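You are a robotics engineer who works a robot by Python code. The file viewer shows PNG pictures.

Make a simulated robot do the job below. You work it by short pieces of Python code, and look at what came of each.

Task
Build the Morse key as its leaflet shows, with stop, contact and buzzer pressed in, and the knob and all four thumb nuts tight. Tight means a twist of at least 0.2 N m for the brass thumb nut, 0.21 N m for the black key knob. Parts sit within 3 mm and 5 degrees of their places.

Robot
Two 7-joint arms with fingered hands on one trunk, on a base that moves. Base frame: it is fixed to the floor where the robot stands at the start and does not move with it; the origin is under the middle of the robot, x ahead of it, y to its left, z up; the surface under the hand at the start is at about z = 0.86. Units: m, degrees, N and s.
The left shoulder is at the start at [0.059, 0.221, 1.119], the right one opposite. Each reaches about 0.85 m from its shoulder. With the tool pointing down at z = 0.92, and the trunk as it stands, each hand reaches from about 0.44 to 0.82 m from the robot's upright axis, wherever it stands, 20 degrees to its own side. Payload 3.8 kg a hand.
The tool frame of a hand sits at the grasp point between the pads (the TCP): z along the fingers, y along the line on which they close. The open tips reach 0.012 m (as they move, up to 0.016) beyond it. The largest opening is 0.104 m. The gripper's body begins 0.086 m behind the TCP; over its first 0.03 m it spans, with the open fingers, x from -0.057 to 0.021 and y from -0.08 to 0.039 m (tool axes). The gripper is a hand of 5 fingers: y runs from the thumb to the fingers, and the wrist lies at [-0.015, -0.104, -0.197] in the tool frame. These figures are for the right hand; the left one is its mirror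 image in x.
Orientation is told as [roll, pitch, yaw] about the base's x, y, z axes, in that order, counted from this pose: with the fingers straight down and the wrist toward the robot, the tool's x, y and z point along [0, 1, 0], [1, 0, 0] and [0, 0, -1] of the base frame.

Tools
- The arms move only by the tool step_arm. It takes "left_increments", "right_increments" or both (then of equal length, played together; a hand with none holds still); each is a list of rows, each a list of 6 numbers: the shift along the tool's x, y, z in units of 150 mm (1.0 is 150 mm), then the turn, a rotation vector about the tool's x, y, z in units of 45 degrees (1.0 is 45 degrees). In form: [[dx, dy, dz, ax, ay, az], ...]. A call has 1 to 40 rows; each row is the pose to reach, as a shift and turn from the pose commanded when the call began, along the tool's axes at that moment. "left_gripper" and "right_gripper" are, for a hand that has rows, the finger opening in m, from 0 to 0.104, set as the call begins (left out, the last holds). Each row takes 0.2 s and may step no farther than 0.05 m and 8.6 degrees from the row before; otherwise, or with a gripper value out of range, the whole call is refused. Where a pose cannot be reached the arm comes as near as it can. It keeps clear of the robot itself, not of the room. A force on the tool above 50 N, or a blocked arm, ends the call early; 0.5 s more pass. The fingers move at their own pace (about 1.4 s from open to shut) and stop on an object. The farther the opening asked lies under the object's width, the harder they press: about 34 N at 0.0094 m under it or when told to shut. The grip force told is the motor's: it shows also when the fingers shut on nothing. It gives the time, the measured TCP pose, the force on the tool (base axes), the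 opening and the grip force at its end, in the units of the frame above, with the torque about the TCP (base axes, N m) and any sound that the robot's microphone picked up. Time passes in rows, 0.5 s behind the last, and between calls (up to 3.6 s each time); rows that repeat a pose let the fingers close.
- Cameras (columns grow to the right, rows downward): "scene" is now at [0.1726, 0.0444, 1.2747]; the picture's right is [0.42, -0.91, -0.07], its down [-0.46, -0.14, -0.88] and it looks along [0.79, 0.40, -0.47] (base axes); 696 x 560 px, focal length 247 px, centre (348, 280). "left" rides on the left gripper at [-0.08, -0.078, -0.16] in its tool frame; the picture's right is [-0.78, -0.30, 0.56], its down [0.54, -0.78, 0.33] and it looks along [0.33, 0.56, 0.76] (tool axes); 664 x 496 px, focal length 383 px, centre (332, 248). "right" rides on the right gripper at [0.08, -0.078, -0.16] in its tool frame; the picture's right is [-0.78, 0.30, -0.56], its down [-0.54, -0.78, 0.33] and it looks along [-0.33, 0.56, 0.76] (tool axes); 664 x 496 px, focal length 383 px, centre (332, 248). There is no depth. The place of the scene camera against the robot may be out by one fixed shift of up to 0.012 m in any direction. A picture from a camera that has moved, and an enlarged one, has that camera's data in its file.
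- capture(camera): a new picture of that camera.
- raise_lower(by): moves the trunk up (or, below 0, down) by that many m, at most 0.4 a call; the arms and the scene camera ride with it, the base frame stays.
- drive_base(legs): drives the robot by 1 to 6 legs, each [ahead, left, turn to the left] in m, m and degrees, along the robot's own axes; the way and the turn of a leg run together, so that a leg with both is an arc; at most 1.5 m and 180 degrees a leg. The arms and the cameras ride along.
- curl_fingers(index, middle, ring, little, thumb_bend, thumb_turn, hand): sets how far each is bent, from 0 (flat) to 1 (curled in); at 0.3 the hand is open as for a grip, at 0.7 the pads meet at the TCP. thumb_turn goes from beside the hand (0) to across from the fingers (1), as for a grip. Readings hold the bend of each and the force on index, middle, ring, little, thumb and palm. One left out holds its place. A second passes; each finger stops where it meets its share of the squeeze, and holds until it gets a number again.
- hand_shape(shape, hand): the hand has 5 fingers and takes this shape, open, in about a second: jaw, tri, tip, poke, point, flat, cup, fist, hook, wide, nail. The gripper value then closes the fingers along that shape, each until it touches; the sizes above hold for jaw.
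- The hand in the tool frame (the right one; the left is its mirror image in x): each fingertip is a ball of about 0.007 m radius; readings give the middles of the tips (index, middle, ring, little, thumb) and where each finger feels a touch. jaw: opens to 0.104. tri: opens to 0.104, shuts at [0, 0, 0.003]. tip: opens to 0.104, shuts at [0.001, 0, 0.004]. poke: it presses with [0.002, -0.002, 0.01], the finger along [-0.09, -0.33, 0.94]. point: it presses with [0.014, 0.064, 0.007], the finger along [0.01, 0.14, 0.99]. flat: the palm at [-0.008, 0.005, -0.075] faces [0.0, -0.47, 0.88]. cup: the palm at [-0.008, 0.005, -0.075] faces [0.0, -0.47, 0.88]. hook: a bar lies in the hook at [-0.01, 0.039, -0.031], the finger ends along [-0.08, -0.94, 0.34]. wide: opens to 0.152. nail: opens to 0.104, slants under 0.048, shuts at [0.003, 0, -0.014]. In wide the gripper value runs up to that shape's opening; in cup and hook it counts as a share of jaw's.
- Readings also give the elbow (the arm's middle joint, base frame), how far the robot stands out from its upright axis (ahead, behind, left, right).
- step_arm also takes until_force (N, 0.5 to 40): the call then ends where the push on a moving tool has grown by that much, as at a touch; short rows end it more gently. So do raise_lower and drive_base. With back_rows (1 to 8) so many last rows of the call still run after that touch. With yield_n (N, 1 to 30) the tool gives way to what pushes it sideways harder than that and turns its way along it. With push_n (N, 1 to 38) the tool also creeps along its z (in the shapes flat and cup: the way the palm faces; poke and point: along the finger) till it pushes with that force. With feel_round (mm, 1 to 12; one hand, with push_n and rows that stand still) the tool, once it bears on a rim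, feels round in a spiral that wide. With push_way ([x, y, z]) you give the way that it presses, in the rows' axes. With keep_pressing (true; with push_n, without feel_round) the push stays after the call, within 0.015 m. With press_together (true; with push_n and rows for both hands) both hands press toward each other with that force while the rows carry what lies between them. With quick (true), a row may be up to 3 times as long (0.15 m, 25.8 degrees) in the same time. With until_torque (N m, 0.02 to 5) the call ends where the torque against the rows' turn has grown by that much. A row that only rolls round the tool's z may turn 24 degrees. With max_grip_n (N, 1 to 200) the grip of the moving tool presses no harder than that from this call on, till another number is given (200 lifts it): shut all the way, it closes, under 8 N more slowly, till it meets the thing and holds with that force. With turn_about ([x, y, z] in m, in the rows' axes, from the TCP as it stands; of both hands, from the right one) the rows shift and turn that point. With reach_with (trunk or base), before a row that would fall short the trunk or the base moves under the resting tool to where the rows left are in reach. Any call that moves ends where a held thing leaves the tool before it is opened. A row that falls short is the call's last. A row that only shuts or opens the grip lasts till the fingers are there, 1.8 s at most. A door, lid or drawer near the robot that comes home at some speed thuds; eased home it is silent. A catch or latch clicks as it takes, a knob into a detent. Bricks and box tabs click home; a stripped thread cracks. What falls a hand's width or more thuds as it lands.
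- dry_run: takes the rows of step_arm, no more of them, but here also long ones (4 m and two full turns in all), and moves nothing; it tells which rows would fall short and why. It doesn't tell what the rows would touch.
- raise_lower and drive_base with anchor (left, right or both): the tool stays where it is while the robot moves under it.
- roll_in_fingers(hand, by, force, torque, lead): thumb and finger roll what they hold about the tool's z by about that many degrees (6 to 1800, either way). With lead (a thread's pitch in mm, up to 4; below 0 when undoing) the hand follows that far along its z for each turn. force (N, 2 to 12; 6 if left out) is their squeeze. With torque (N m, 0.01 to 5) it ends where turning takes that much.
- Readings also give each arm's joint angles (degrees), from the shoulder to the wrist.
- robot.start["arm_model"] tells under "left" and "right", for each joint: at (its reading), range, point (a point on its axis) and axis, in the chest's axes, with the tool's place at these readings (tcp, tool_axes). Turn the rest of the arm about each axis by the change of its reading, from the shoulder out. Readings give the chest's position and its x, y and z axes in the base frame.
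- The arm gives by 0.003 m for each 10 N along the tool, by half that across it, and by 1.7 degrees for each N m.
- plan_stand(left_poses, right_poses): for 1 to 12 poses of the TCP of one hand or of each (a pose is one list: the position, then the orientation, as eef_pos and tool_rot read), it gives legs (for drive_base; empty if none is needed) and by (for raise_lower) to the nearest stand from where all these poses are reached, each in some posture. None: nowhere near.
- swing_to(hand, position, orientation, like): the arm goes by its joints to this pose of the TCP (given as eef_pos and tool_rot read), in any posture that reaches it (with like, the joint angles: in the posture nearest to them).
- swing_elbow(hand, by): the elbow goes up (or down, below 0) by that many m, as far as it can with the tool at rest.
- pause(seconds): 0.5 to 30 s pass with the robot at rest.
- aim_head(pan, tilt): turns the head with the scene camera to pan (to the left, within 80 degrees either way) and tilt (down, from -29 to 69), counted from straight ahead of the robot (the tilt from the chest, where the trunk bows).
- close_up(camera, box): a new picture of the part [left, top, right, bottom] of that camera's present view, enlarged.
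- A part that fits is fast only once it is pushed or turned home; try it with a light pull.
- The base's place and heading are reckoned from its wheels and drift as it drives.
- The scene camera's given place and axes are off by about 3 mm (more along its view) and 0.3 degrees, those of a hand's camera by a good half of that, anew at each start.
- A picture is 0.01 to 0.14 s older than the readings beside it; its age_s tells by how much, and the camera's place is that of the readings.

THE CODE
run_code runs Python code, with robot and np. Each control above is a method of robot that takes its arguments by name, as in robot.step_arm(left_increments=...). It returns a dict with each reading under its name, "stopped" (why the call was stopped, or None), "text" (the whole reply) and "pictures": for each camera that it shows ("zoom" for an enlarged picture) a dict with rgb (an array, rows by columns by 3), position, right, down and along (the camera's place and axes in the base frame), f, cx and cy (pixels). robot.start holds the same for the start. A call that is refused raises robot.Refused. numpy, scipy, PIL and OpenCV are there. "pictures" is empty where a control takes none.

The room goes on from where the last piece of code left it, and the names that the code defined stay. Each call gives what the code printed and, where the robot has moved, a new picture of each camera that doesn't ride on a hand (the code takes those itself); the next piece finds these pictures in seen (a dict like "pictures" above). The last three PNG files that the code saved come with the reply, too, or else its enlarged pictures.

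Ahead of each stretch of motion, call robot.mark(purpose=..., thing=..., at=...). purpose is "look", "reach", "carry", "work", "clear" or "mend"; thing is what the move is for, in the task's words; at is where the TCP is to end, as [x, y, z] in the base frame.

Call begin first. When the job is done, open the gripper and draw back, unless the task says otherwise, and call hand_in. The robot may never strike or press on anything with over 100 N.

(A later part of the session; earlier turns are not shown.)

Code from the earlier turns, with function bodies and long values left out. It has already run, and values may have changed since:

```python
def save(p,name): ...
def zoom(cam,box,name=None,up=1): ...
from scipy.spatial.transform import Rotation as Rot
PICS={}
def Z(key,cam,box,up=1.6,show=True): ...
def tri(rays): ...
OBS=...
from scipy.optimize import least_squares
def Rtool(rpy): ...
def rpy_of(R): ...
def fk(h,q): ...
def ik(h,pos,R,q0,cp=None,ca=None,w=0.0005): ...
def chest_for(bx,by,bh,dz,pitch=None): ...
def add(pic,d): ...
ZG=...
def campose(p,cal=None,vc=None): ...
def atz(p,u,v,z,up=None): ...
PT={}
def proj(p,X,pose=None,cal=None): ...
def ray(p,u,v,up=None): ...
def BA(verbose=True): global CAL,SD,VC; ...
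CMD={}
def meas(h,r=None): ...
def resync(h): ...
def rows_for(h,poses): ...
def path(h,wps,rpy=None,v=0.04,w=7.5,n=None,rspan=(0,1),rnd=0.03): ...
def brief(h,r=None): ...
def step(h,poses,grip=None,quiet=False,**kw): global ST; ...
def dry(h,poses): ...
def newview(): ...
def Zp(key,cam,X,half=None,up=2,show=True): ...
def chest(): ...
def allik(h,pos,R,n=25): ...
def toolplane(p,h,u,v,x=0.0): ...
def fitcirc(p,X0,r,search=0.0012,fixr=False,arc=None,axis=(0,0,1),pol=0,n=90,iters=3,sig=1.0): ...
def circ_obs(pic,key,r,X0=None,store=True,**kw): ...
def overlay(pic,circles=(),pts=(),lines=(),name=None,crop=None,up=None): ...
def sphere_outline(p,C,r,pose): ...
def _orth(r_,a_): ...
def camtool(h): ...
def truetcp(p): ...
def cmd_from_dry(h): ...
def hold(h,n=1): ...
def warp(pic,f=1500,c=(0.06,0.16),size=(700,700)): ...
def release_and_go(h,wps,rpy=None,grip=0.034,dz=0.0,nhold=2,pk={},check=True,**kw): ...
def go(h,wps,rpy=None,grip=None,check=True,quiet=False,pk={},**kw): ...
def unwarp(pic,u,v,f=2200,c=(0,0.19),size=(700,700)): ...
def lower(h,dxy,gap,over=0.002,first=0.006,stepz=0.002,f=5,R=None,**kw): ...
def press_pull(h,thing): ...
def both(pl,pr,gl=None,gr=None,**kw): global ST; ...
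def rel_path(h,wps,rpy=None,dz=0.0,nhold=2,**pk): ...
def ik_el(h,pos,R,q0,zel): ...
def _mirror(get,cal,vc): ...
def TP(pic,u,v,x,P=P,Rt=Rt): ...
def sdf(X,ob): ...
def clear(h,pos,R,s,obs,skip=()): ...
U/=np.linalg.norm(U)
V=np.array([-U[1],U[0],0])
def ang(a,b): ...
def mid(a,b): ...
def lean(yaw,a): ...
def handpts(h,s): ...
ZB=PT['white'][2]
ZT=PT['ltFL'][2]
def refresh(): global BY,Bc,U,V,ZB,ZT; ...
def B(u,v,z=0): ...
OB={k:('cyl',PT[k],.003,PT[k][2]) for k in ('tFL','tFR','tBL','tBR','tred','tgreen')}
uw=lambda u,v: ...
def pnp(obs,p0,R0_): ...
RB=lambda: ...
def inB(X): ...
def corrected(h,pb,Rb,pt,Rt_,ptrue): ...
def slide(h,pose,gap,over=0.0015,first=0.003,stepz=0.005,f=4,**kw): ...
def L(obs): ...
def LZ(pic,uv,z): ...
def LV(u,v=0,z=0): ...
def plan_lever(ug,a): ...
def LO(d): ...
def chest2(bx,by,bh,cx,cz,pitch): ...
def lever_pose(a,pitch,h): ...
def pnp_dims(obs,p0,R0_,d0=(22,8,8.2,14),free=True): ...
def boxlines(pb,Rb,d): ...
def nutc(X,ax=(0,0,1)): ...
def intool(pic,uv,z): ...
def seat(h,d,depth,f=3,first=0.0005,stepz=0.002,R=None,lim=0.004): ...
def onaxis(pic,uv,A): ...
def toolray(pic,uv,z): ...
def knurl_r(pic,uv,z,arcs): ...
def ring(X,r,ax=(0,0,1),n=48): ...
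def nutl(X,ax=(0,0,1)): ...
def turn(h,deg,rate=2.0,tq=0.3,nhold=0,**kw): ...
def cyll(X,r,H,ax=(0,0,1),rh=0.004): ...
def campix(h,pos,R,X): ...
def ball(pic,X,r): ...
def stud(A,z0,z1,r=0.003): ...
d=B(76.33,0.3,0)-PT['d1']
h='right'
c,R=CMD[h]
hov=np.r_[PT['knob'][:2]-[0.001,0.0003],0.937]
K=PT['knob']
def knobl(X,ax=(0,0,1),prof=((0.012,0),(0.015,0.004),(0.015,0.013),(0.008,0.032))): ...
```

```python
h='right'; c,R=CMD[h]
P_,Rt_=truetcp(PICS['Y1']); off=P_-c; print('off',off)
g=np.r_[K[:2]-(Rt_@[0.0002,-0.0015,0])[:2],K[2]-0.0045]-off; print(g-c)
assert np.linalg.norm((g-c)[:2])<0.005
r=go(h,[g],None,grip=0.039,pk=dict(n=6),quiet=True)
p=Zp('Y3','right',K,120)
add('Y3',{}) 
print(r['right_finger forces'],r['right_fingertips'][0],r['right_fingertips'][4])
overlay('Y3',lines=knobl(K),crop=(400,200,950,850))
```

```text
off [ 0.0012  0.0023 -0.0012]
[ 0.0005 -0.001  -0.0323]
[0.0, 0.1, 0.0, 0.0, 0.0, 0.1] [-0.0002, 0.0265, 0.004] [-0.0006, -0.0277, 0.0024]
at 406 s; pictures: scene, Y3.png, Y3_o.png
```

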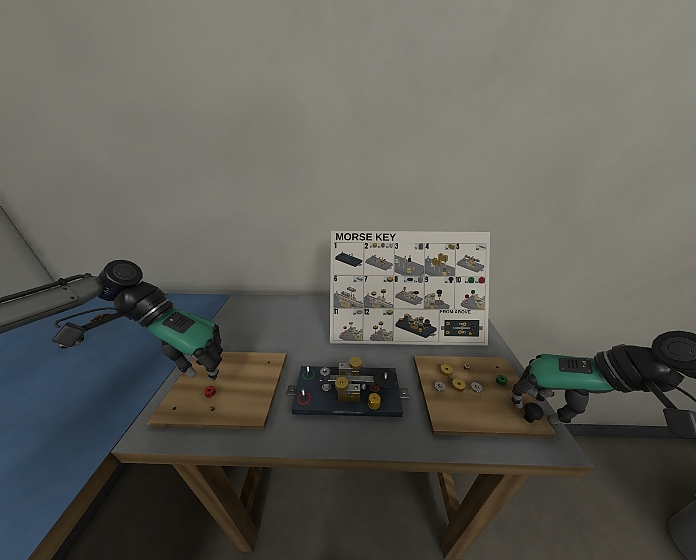

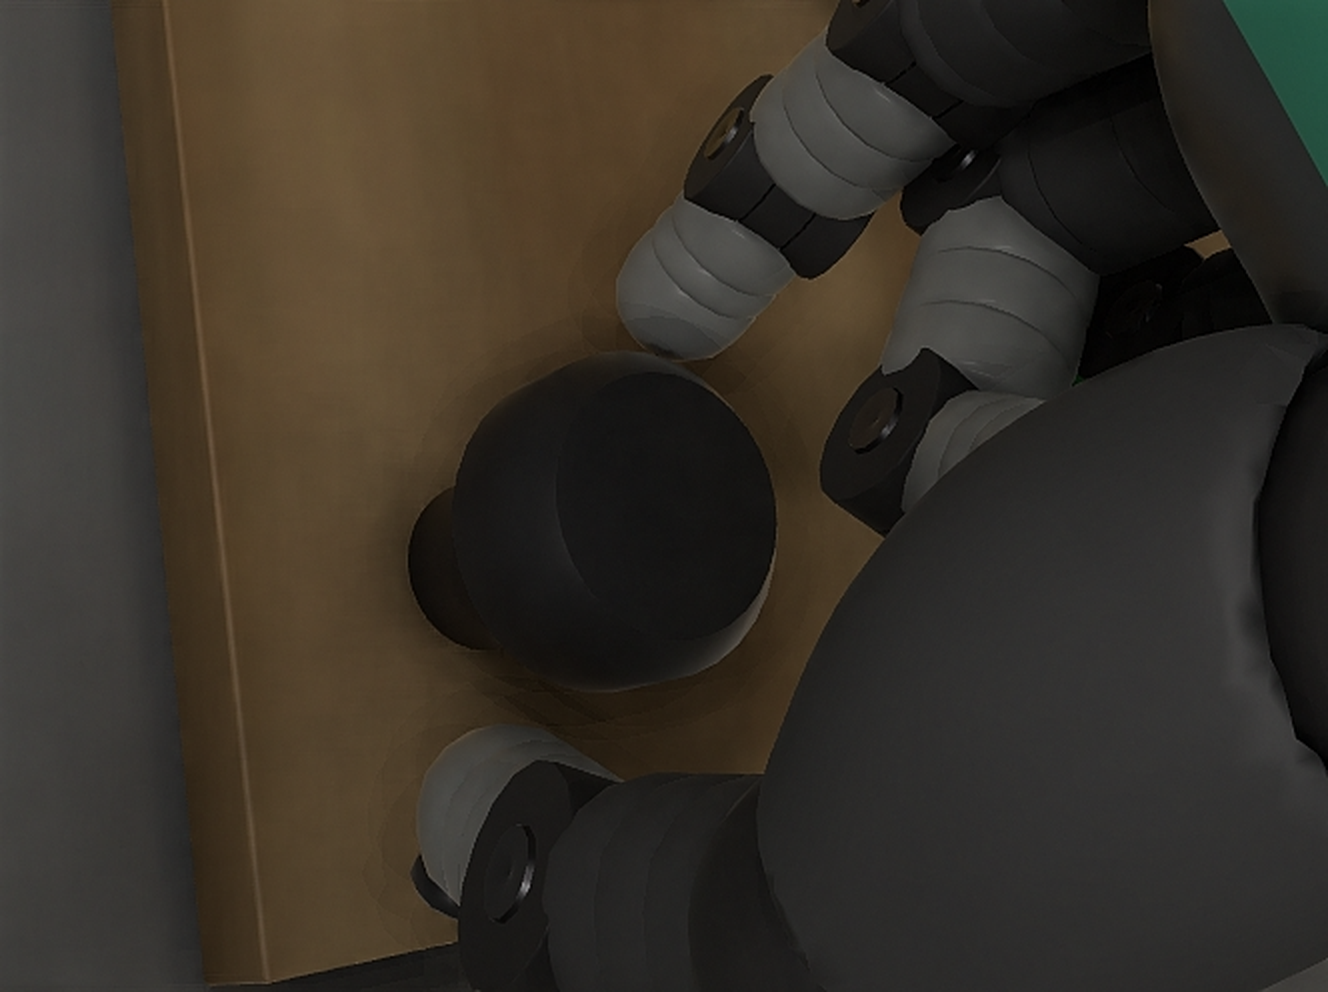

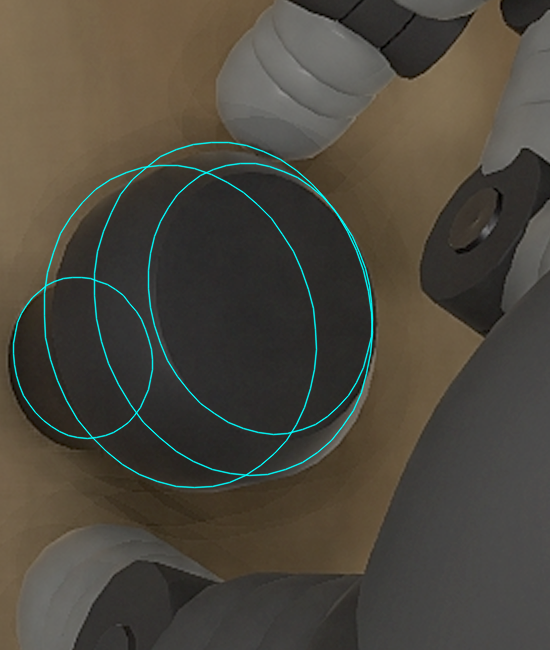

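```python
add('Y3',dict(knob=(666,507),rtFR=(269,982))); BA(False); refresh(); K=PT['knob']
P_,Rt_=truetcp(PICS['Y3']); kt=Rt_.T@(K-P_); print('knob top in tool',kt,'off',P_-CMD[h][0])
assert abs(kt[0])<0.0015 and -0.0065<kt[2]<-0.0025
r=step(h,hold(h),grip=0.014,max_grip_n=10)
c,R=CMD[h]; lT=PT['lT2']
R3=Rtool([0,0,80]); hov=np.r_[lT[:2]-(R3@[kt[0],-0.0015,0])[:2]-[0.0012,0.0003],lT[2]+0.004+0.034+kt[2]+0.002]
robot.mark(purpose="carry",thing="black key knob",at=[float(x) for x in hov-[0,0,0.014]])
pp=[(c+[0,0,0.003],R),(c+[0,0,0.010],R)]
sv=CMD[h]; CMD[h]=pp[-1]
pp+=path(h,[c+[0,0,0.07],hov+[0,-0.025,0.014],hov],[0,0,80],v=0.04,rspan=(0.12,0.92)); CMD[h]=sv
t=robot.dry_run(right_increments=rows_for(h,pp))['text']; print(t[:30],len(pp),hov)
if t.startswith('every row') and r['right_width']>0.02:
    r=step(h,pp)
    p=Zp('Y4','right',B(45,-5,45),170); p=Zp('Y5','scene',B(70,0,55),None); p=Zp('Y6','left',B(66,0,56),None)
```

```text
knob top in tool [-0.0002 -0.0004 -0.0044] off [ 0.0005  0.0013 -0.0014]
right t 406.8 pos [0.5814, -0.0764, 0.9033] rot [-0.2, 0.4, 64.5] F [0.5, 0.1, 0.1] T [-0.02, -0.02, 0.01] w 0.0271 g 10.0 ff [8.1, 0.0, 0.0, 0.0, 8.1, 0.0] stop: None
   index [0.0011, 0.0186, 0.0046] thumb [-0.0005, -0.0197, 0.0019] q [84.9, 89.9, -96.9, 106.3, 115.3, -47.7, -54.3]
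   | left_mean force: [-0.02, -0.2, 0.0]
   | right_mean force: [-0.16, -0.15, 0.17]
   | right_touch: [[0.0009, 0.0147, 0.0028], -, -, -, [-0.0003, -0.015, 0.0034]]
   | right joints allow a turn about the tool's z of: [190.0, -150.0]
every row is in reach
right fi 14 [0.6047 0.2055 0.9591]
right t 410.1 pos [0.6051, 0.2046, 0.956] rot [0.2, 0.2, 79.6] F [-0.7, 0.0, 0.2] T [0.01, -0.01, 0.01] w 0.0262 g 10.3 ff [8.2, 0.0, 0.1, 0.0, 8.2, 0.1] stop: None
   index [0.0011, 0.0186, 0.0046] thumb [0.001, -0.0197, 0.0024] q [90.1, 49.8, -92.1, 101.9, 100.3, -50.7, -24.3]
   | right_touch: [[0.0014, 0.0149, 0.004], -, -, -, [-0.0002, -0.0149, 0.0033]]
   | right joints allow a turn about the tool's z of: [180.0, -150.0]
at 410 s; pictures: scene, Y4.png, Y5.png, Y6.png
```

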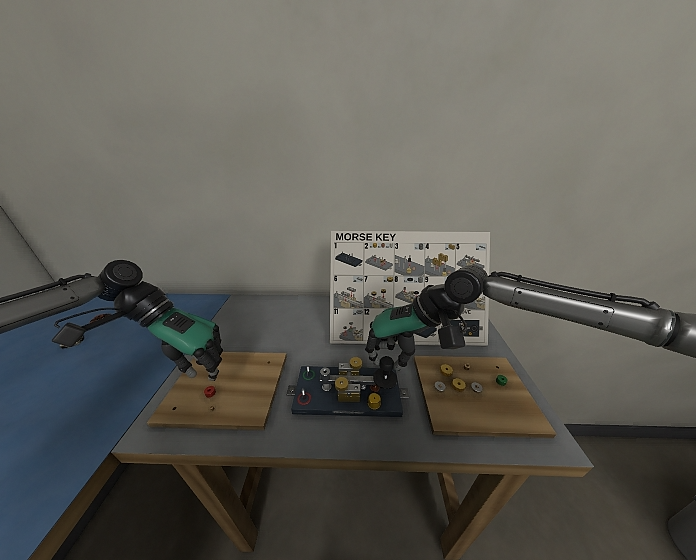

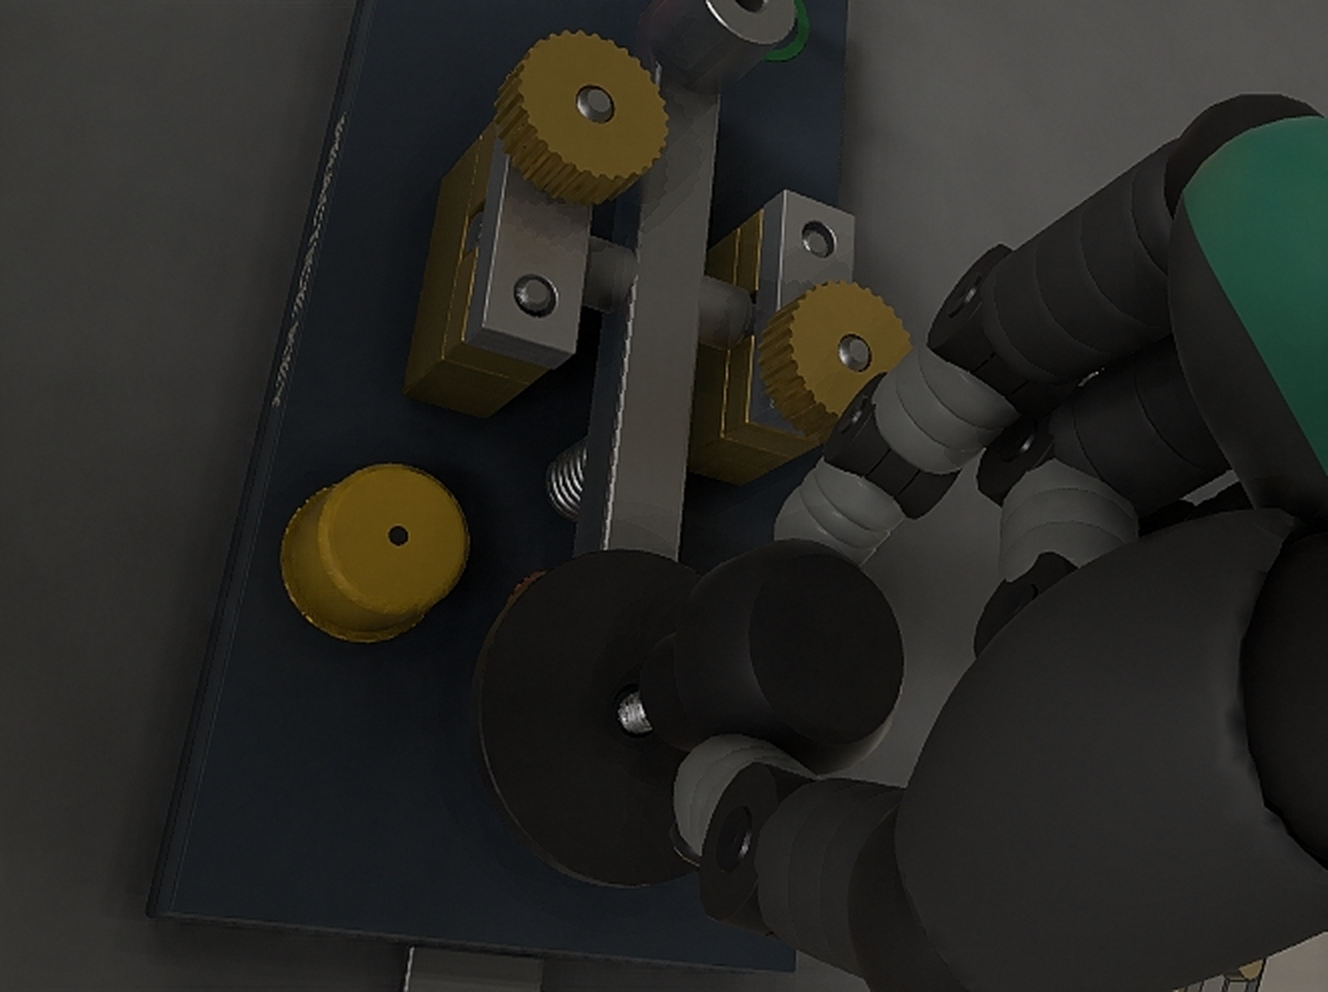

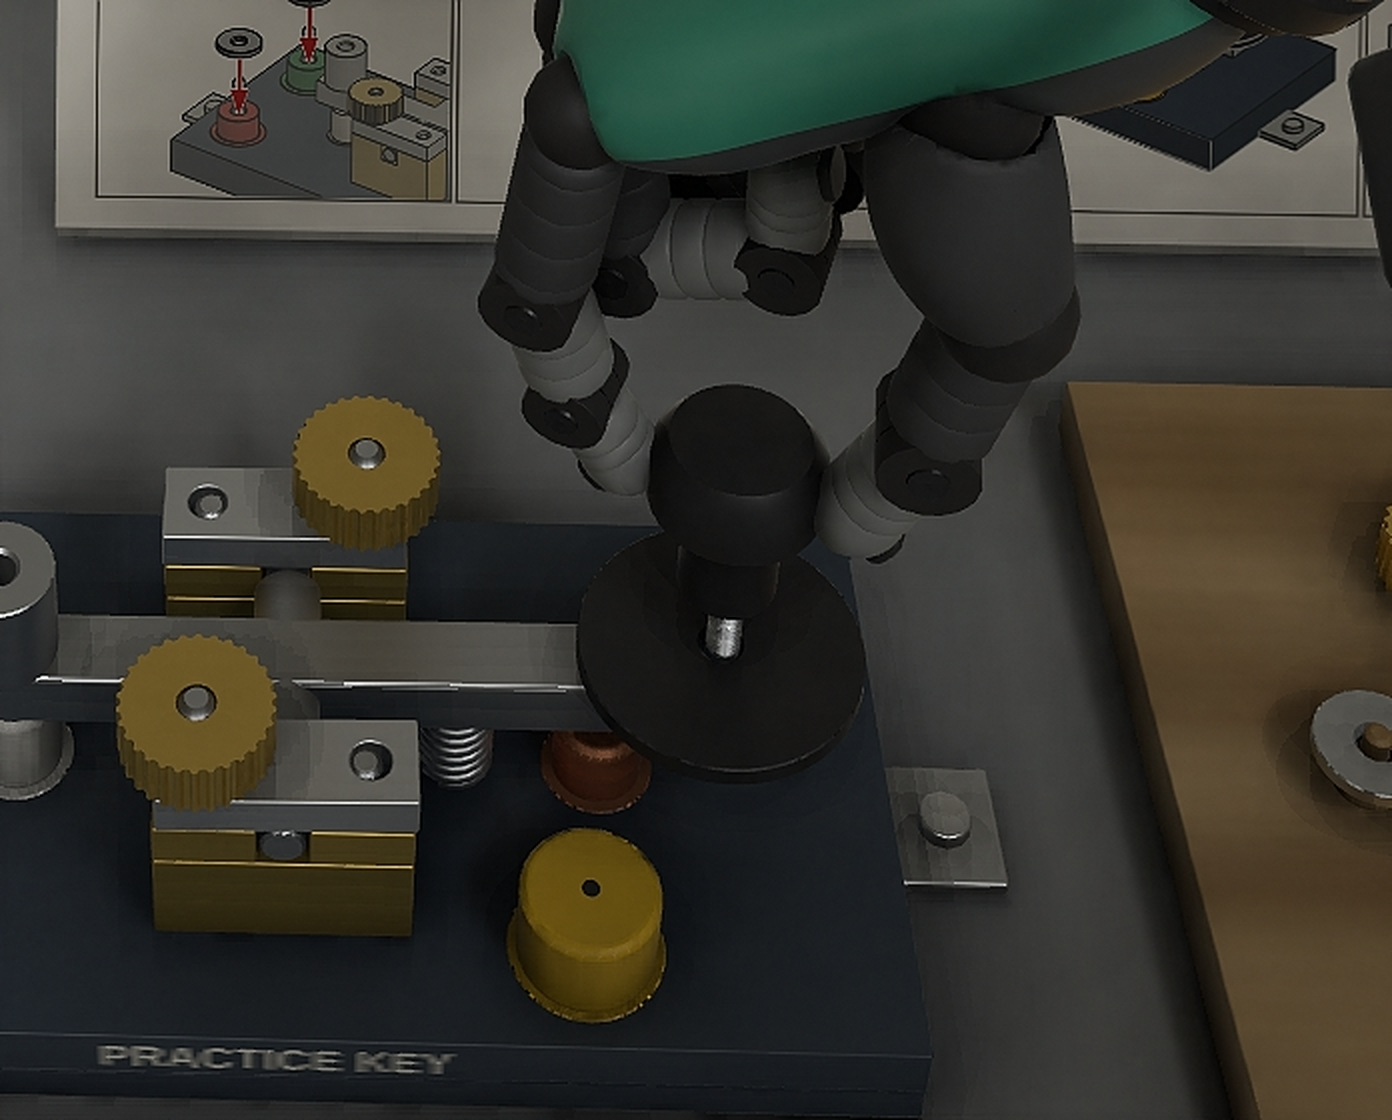

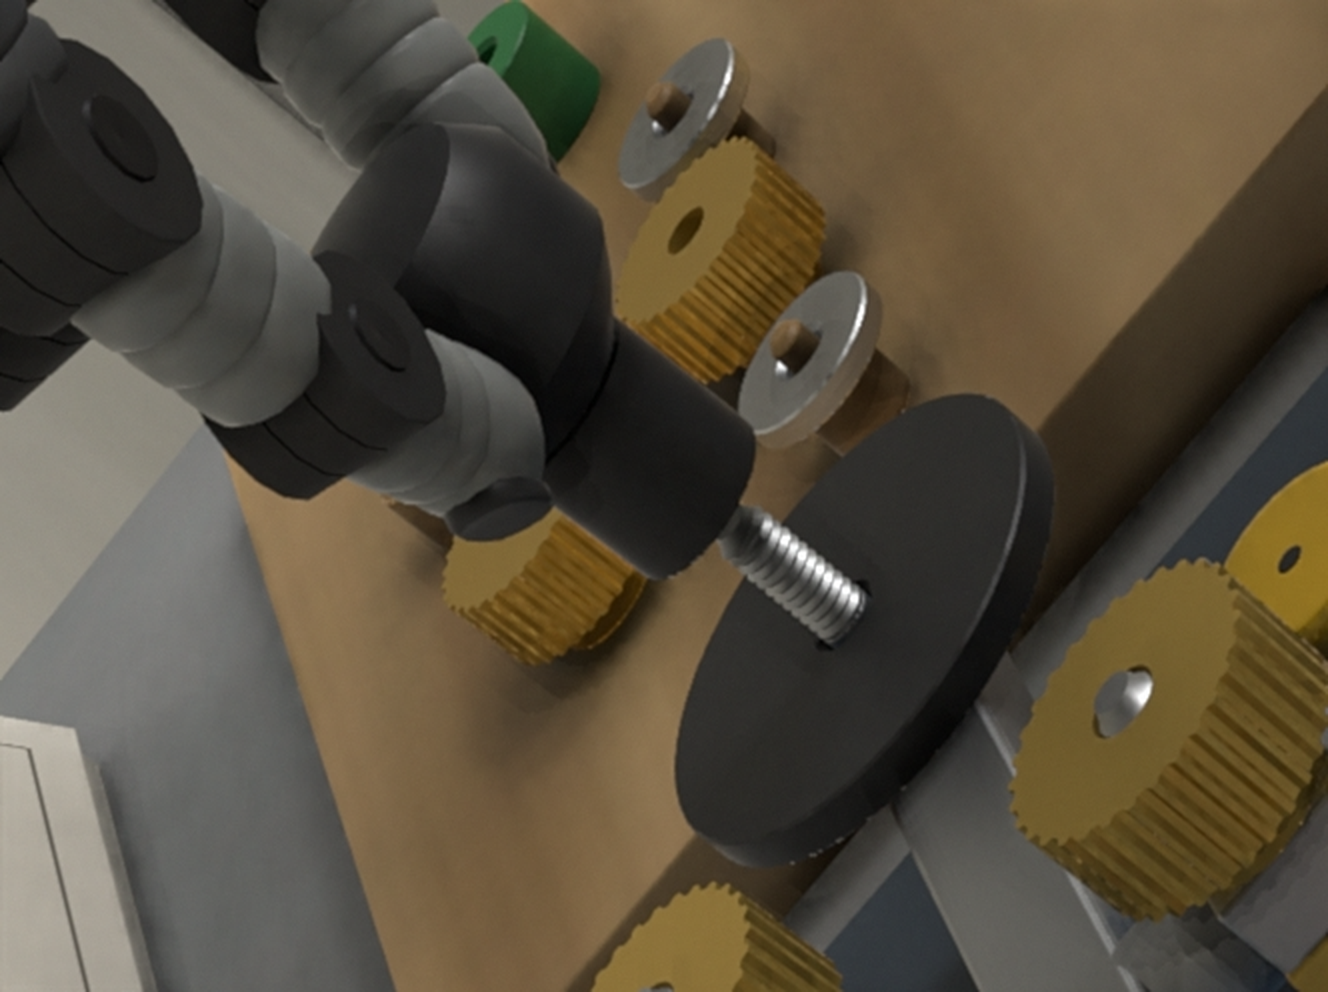

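```python
add('Y4',dict(tFL=(597,102),tBR=(857,351),tFR=(535,296),tBL=(816,240),buzz2=(398,535),k1=(827,641)))
add('Y5',dict(tFL=(196,699),tBR=(367,450),tFR=(368,763),tBL=(209,504),buzz2=(591,888),cFR=(931,1055),rtBL=(1070,382),k1=(733,440)))
add('Y6',dict(tFL=(1113,699),buzz2=(1290,559),nutB=(685,231),k1=(378,213)))
PT['k1']=B(76,0,83)
BA(False); refresh()
P_,Rt_=truetcp(PICS['Y4']); print('k1',inB(PT['k1']),'in tool',Rt_.T@(PT['k1']-P_),'off',P_-CMD['right'][0],inB(PT['lT2']))
prof=((0.012,0),(0.015,0.004),(0.015,0.012),(0.009,0.0335))
L=knobl(PT['k1'],prof=prof)+stud(PT['lT2'],ZB+0.0325,PT['lT2'][2]-0.002)
overlay('Y6',lines=L,crop=(280*2,100*2,900*2,680*2),up=4)
overlay('Y5',lines=L,crop=(600*2,360*2,870*2,690*2),up=4)
overlay('Y4',lines=L,crop=(590*2,510*2,930*2,800*2),up=4)
```

```text
k1 [74.61 -0.88 84.99] in tool [ 0.0018 -0.0014 -0.0069] off [ 0.0017  0.0013 -0.0031] [76.29  0.35 45.69]
at 410 s; pictures: Y6_o.png, Y5_o.png, Y4_o.png
```

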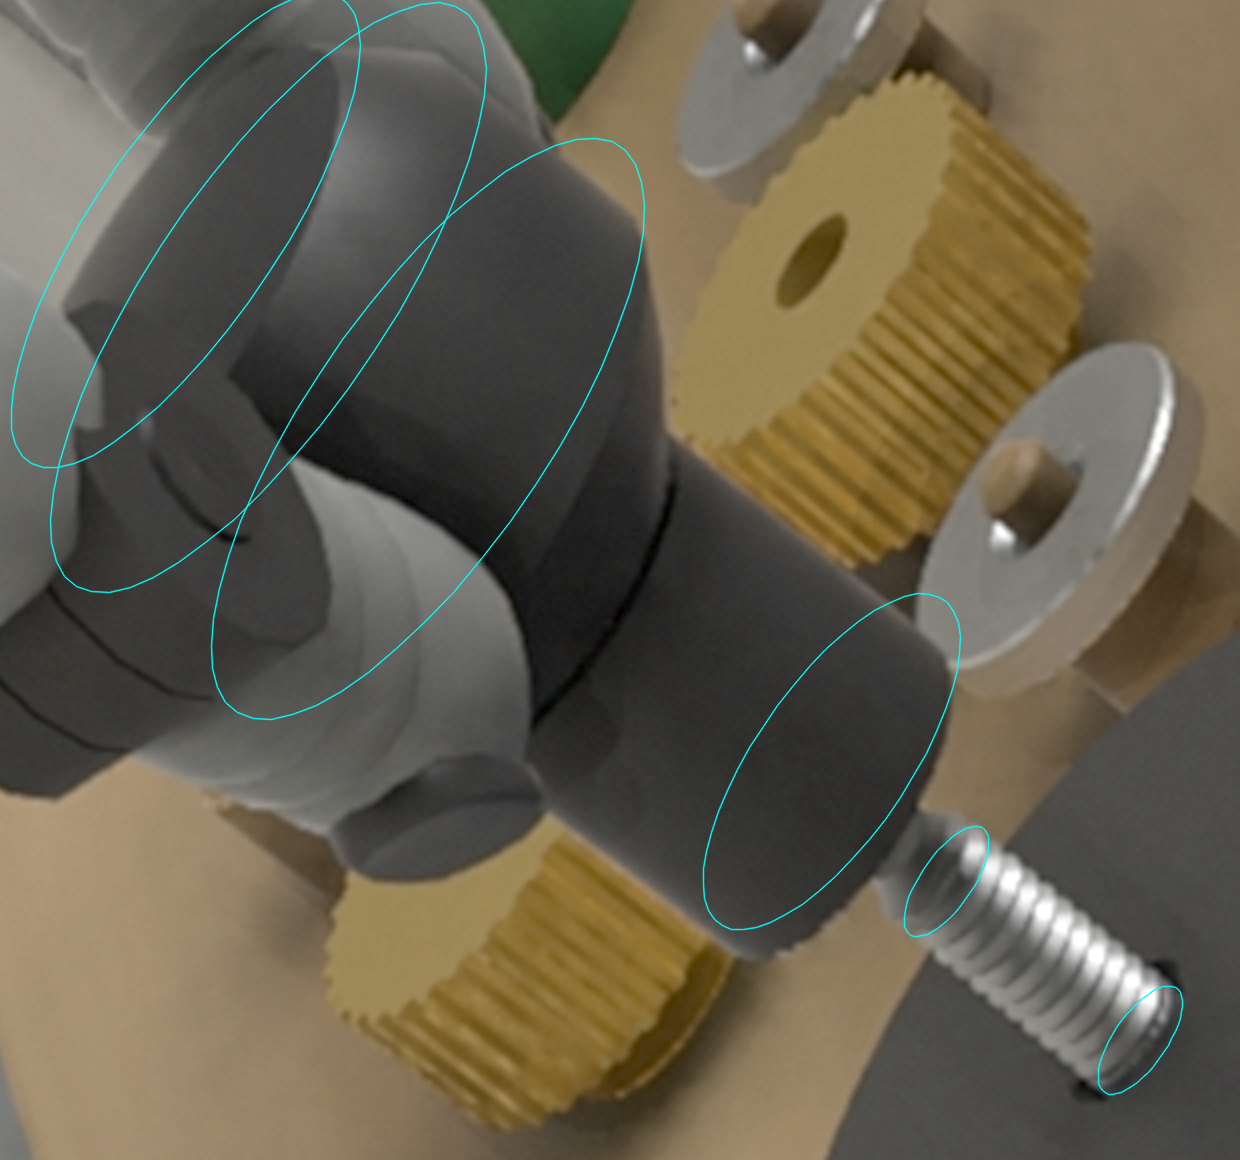

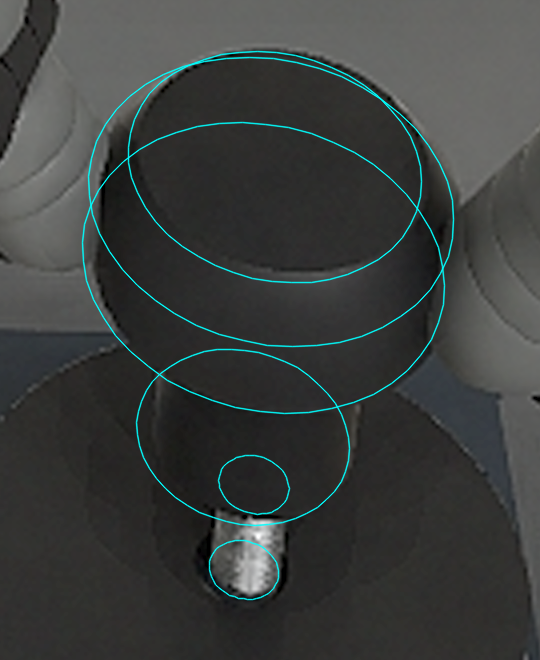

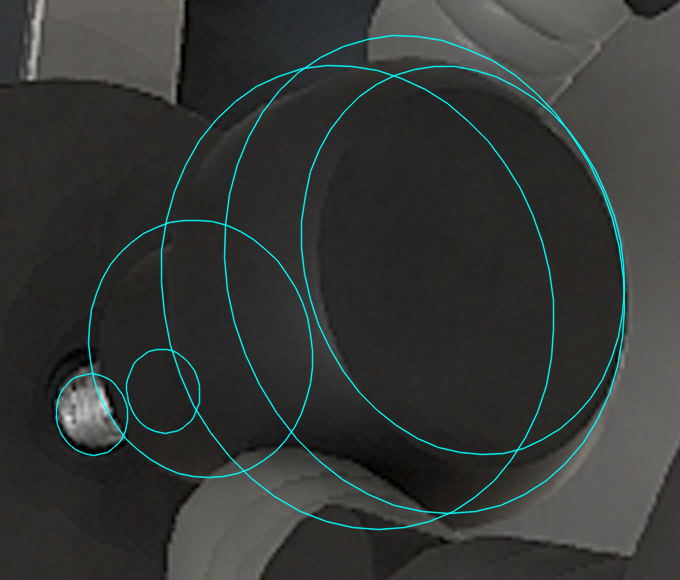

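```python
del OBS['k1']; BA(False); refresh()
cv_=lambda L,ox,oy:[(x/2+ox,y/2+oy) for x,y in L]
E={'Y6':dict(top=cv_([(338,85),(330,62),(300,48),(255,52),(165,150),(110,230),(70,300),(300,225),(270,295),(235,370)],280,100),
             band=cv_([(440,55),(540,135),(630,215)],280,100),
             stem=cv_([(680,445),(800,530),(930,640),(560,820),(650,885),(735,948)],280,100),
             bot=cv_([(950,680),(945,735),(915,805),(875,872),(820,930),(770,958)],280,100)),
   'Y5':dict(top=cv_([(265,48),(180,70),(133,140),(165,220),(230,260),(300,272),(370,258),(410,225),(418,160),(370,85)],600,360),
             band=cv_([(100,230),(94,262),(445,240),(441,290)],600,360),
             stem=cv_([(157,390),(155,450),(358,415),(352,470)],600,360),bot=cv_([(250,519),(215,512),(290,518)],600,360)),
   'Y4':dict(top=cv_([(318,240),(335,160),(380,95),(450,68),(530,95),(590,165),(626,280),(610,375),(560,435),(490,455),(410,430),(345,345)],590,510),
             bot=cv_([(98,340),(108,290),(140,255),(110,400),(135,440)],590,510))}
def raydir(pic,uv):
    p=PICS[pic]; o,Rc=campose(p); X=atz(p,uv[0],uv[1],0.9); d=X-o; return o,d/np.linalg.norm(d)
def fitknob(E,X0,free=True):
    RAYS={(pic,k):[raydir(pic,uv) for uv in L] for pic in E for k,L in E[pic].items()}
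    def f(x):
        X=x[:3]; ax=np.array([x[3],x[4],1.]); ax/=np.linalg.norm(ax); rt,rb,rs,H=x[5:]; out=[]
        for (pic,k),L in RAYS.items():
            for o,d in L:
                if k in('band','stem'):
                    n=np.cross(d,ax); n/=np.linalg.norm(n); out.append(abs((o-X)@n)-(rb if k=='band' else rs))
                else:
                    Q=ring(X-(ax*H if k=='bot' else 0),rs if k=='bot' else rt,ax,n=720)-o; e=Q-np.outer(Q@d,d); j=np.argmin((e**2).sum(1)); t=Q[(j+1)%720]-Q[j-1 if j else 719]; n=np.cross(t,d); out.append(e[j]@n/np.linalg.norm(n))
        return np.array(out)*1000
    s=least_squares(f,np.r_[X0,0,0,0.0117,0.015,0.009,0.034],x_scale=[.001]*3+[.02]*2+[.001]*4,diff_step=None,loss='soft_l1',f_scale=0.2)
    ax=np.array([s.x[3],s.x[4],1.]); ax/=np.linalg.norm(ax); print('rms',np.sqrt(np.mean(s.fun**2)),'dims',s.x[5:]*1000); return s.x[:3],ax,s.x[8]
Kt,ax,H=fitknob(E,B(75.5,0,83))
print('top',inB(Kt),'bottom',inB(Kt-ax*H),'tilt toward u,v deg',np.degrees(ax@U),np.degrees(ax@V),'stud',inB(PT['lT2']))
P_,Rt_=truetcp(PICS['Y4']); print('in tool',Rt_.T@(Kt-P_),'off',P_-CMD['right'][0])
```

```text
rms 0.23213787256213322 dims [11.8814 14.4858  8.3835 33.8609]
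top [74.93  0.95 83.87] bottom [75.45  0.06 50.02] tilt toward u,v deg -0.8831643032069308 1.4921258425054942 stud [76.3   0.33 45.7 ]
in tool [ 0.0001 -0.0006 -0.0049] off [ 0.0018  0.0008 -0.0024]
at 410 s; pictures: none, as the robot has not moved
```

```python
h='right'
def align(h,ax,foot,target,ptrue):
    """rotation that stands the axis upright, and the TCP shift that brings the foot over the target"""
    rv=np.cross(ax,[0,0,1.]); dR=Rot.from_rotvec(rv).as_matrix(); newfoot=ptrue+dR@(foot-ptrue); return target-newfoot,dR@CMD[h][1]
d,Rn=align(h,ax,Kt-ax*H,PT['lT2'],P_); print(d,rpy_of(Rn))
r=seat(h,d,0.016,f=2,first=0.001,stepz=0.0025,R=Rn)
p=Zp('Y7','right',B(45,-5,45),170); p=Zp('Y8','scene',B(70,0,45),None); p=Zp('Y9','left',B(66,0,56),None)
```

```text
[-0.0003 -0.0013 -0.0043] [-1.1688 -1.2809 80.0131]
right t 412.2 pos [0.6052, 0.2037, 0.9444] rot [-1.2, -1.2, 79.5] F [0.7, 0.5, 0.8] T [-0.02, 0.02, 0.01] w 0.0262 g 10.3 ff [8.8, 0.0, 0.0, 0.1, 8.3, 0.0] stop: stopped in row 7 (right hand): the force on the tool changed by as much as was asked; the commanded pose now lies on the row's line, as far along as the tool got
   index [0.0011, 0.0186, 0.0046] thumb [0.001, -0.0197, 0.0024] q [88.2, 51.0, -92.3, 103.3, 98.1, -47.6, -24.8]
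   | right_touch: [[0.0014, 0.0147, 0.0038], -, -, -, [0.0002, -0.0138, 0.0033]]
   | right joints allow a turn about the tool's z of: [180.0, -150.0]
   | stopped in row 7 (right hand): the force on the tool changed by as much as was asked; the commanded pose now lies on the row's line, as far along as the tool got
cmd [0.6051 0.2046 0.9437] went down mm 15.4
at 412 s; pictures: scene, Y7.png, Y8.png, Y9.png
```

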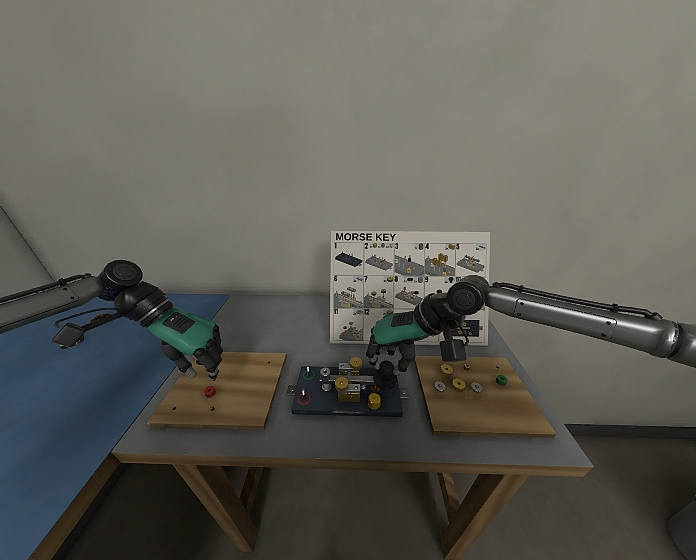

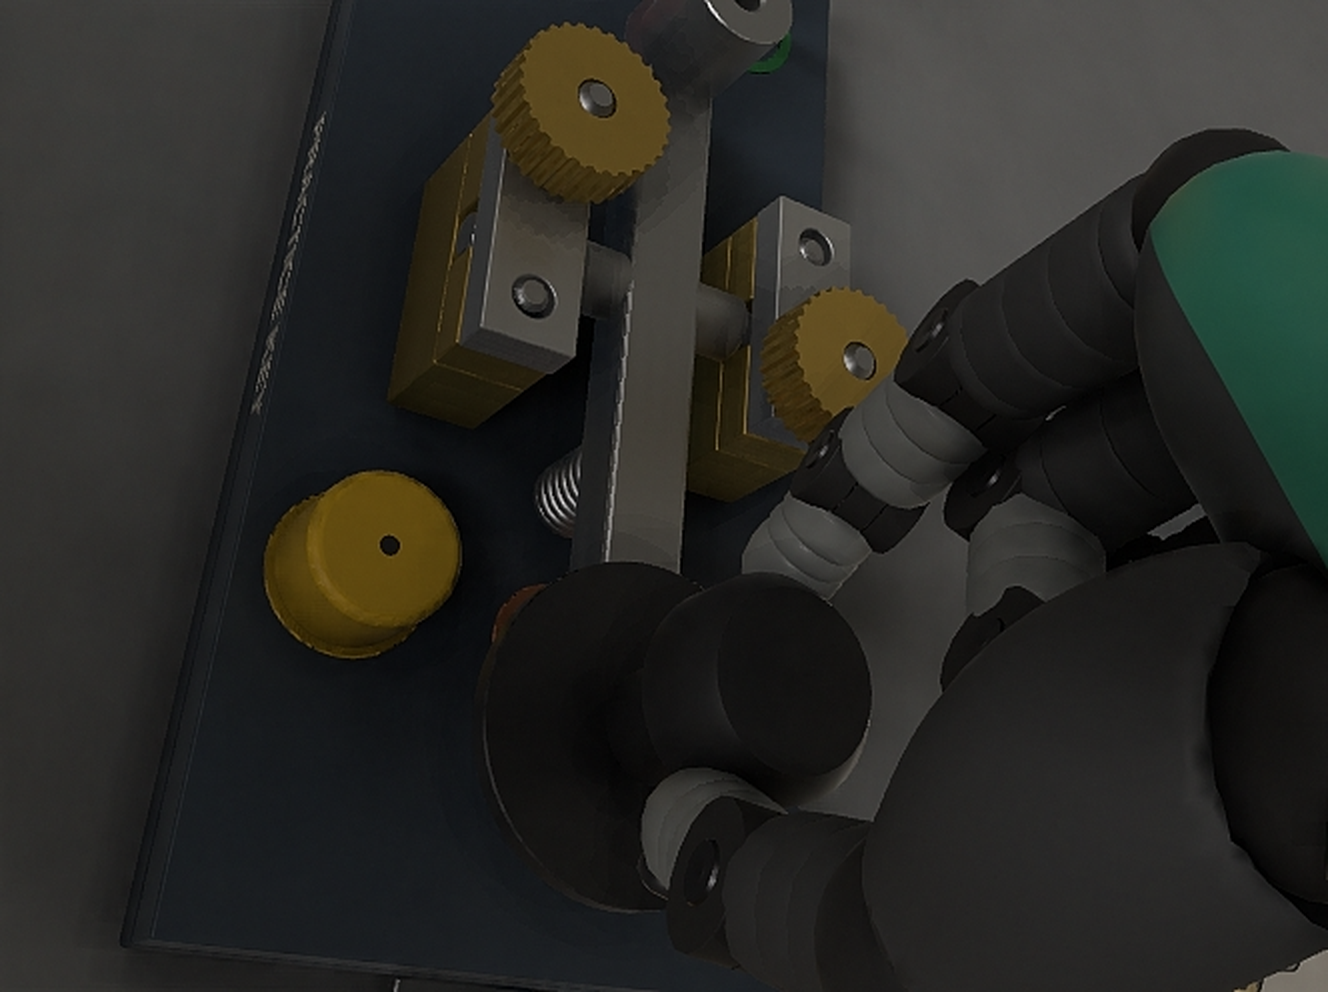

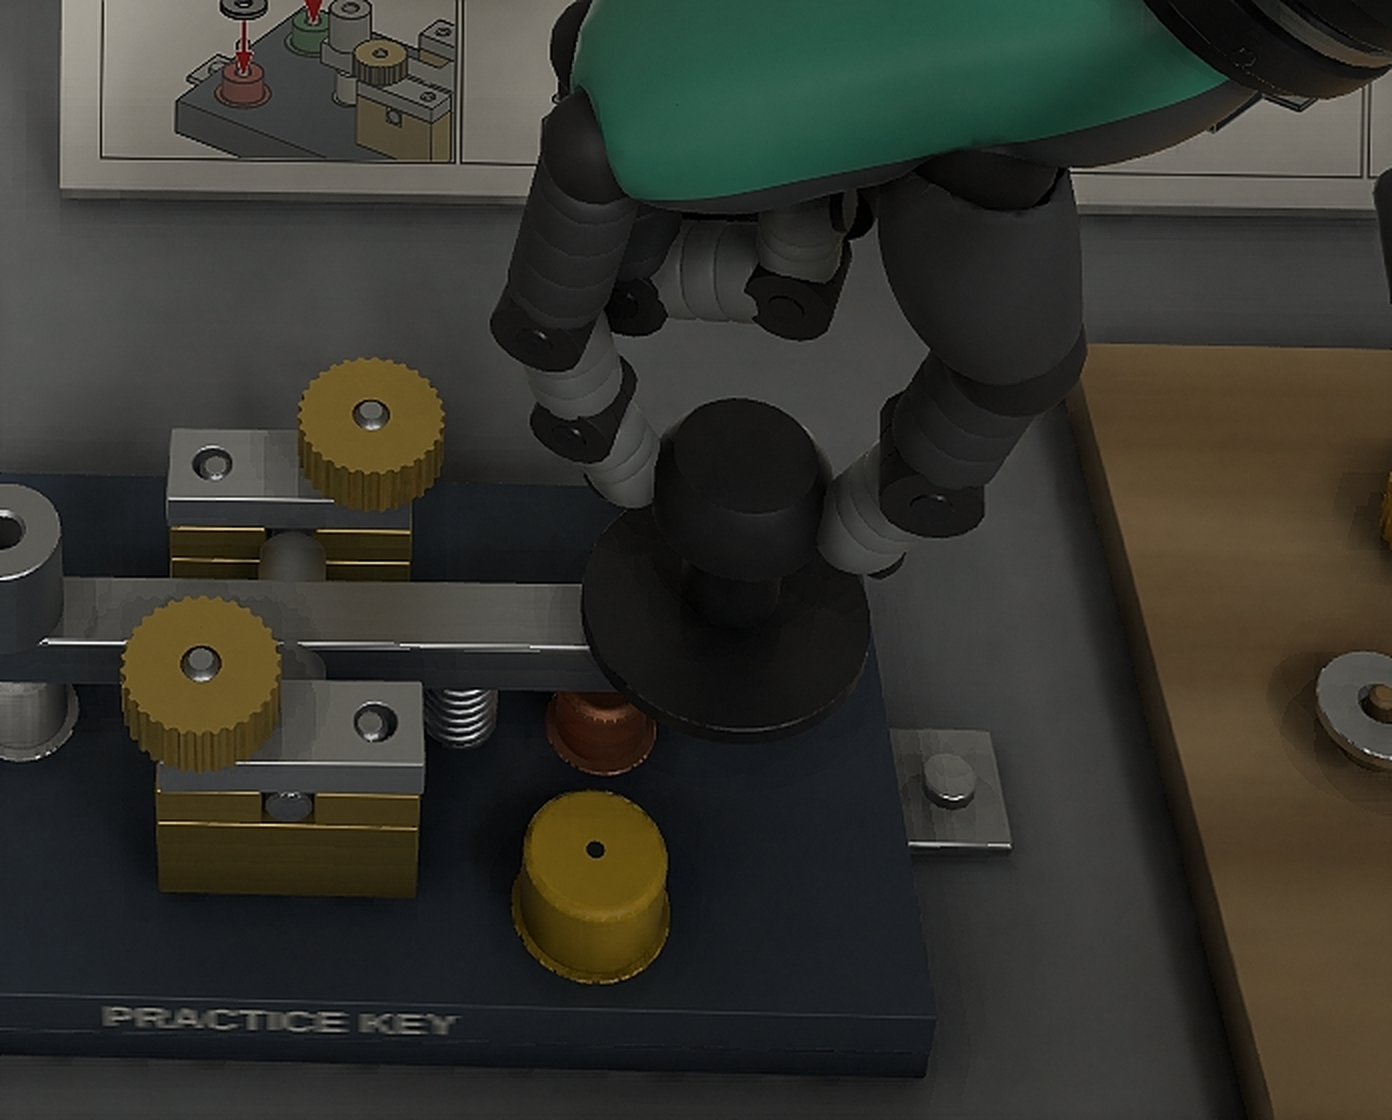

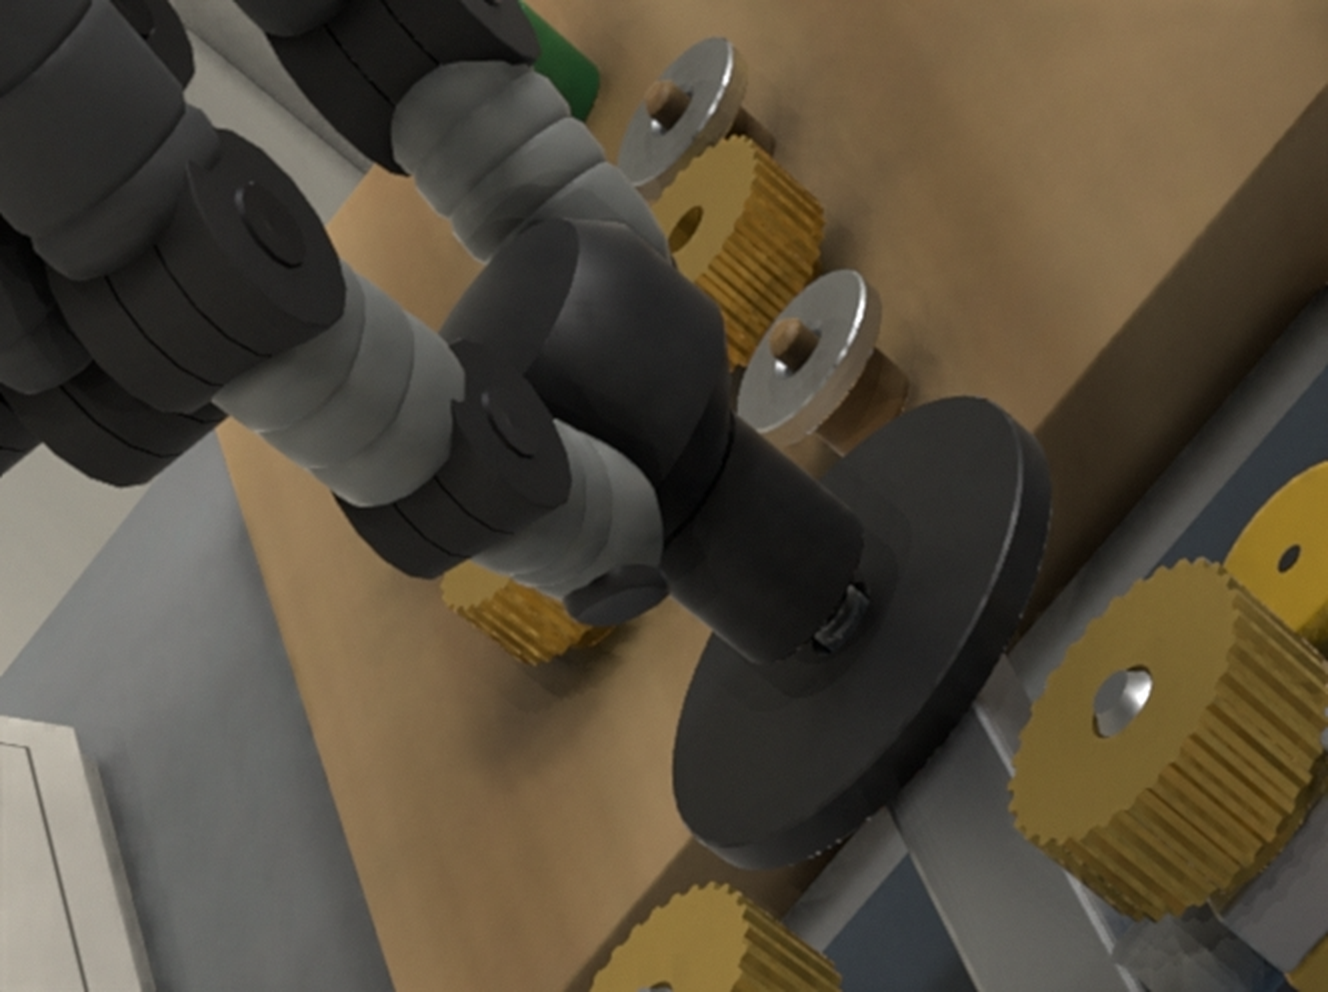

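```python
h='right'
robot.mark(purpose="work",thing="black key knob",at=[float(x) for x in CMD[h][0]-[0,0,0.0035]])
r=robot.roll_in_fingers(hand=h,by=1500,lead=1.1,torque=0.06); ST=r; brief(h)
p=Zp('Z1','right',B(45,-5,45),170); p=Zp('Z2','scene',B(70,0,45),None); p=Zp('Z3','left',B(66,0,56),None)
```

```text
right t 463.7 pos [0.6046, 0.2038, 0.9412] rot [-1.2, -1.2, 79.5] F [-0.4, -0.1, 0.4] T [0.0, 0.03, 0.0] w 0.0321 g 0.0 ff [0.1, 0.1, 0.1, 0.1, 0.0, 0.0] stop: the twist at the wrist rose to the torque asked for
   index [-0.0005, 0.0247, 0.0039] thumb [0.002, -0.0257, 0.0027] q [87.9, 51.0, -92.4, 103.2, 97.9, -47.2, -24.8]
   | fingers rolled: 1125.0
   | strokes: 26
at 464 s; pictures: scene, Z1.png, Z2.png, Z3.png
```

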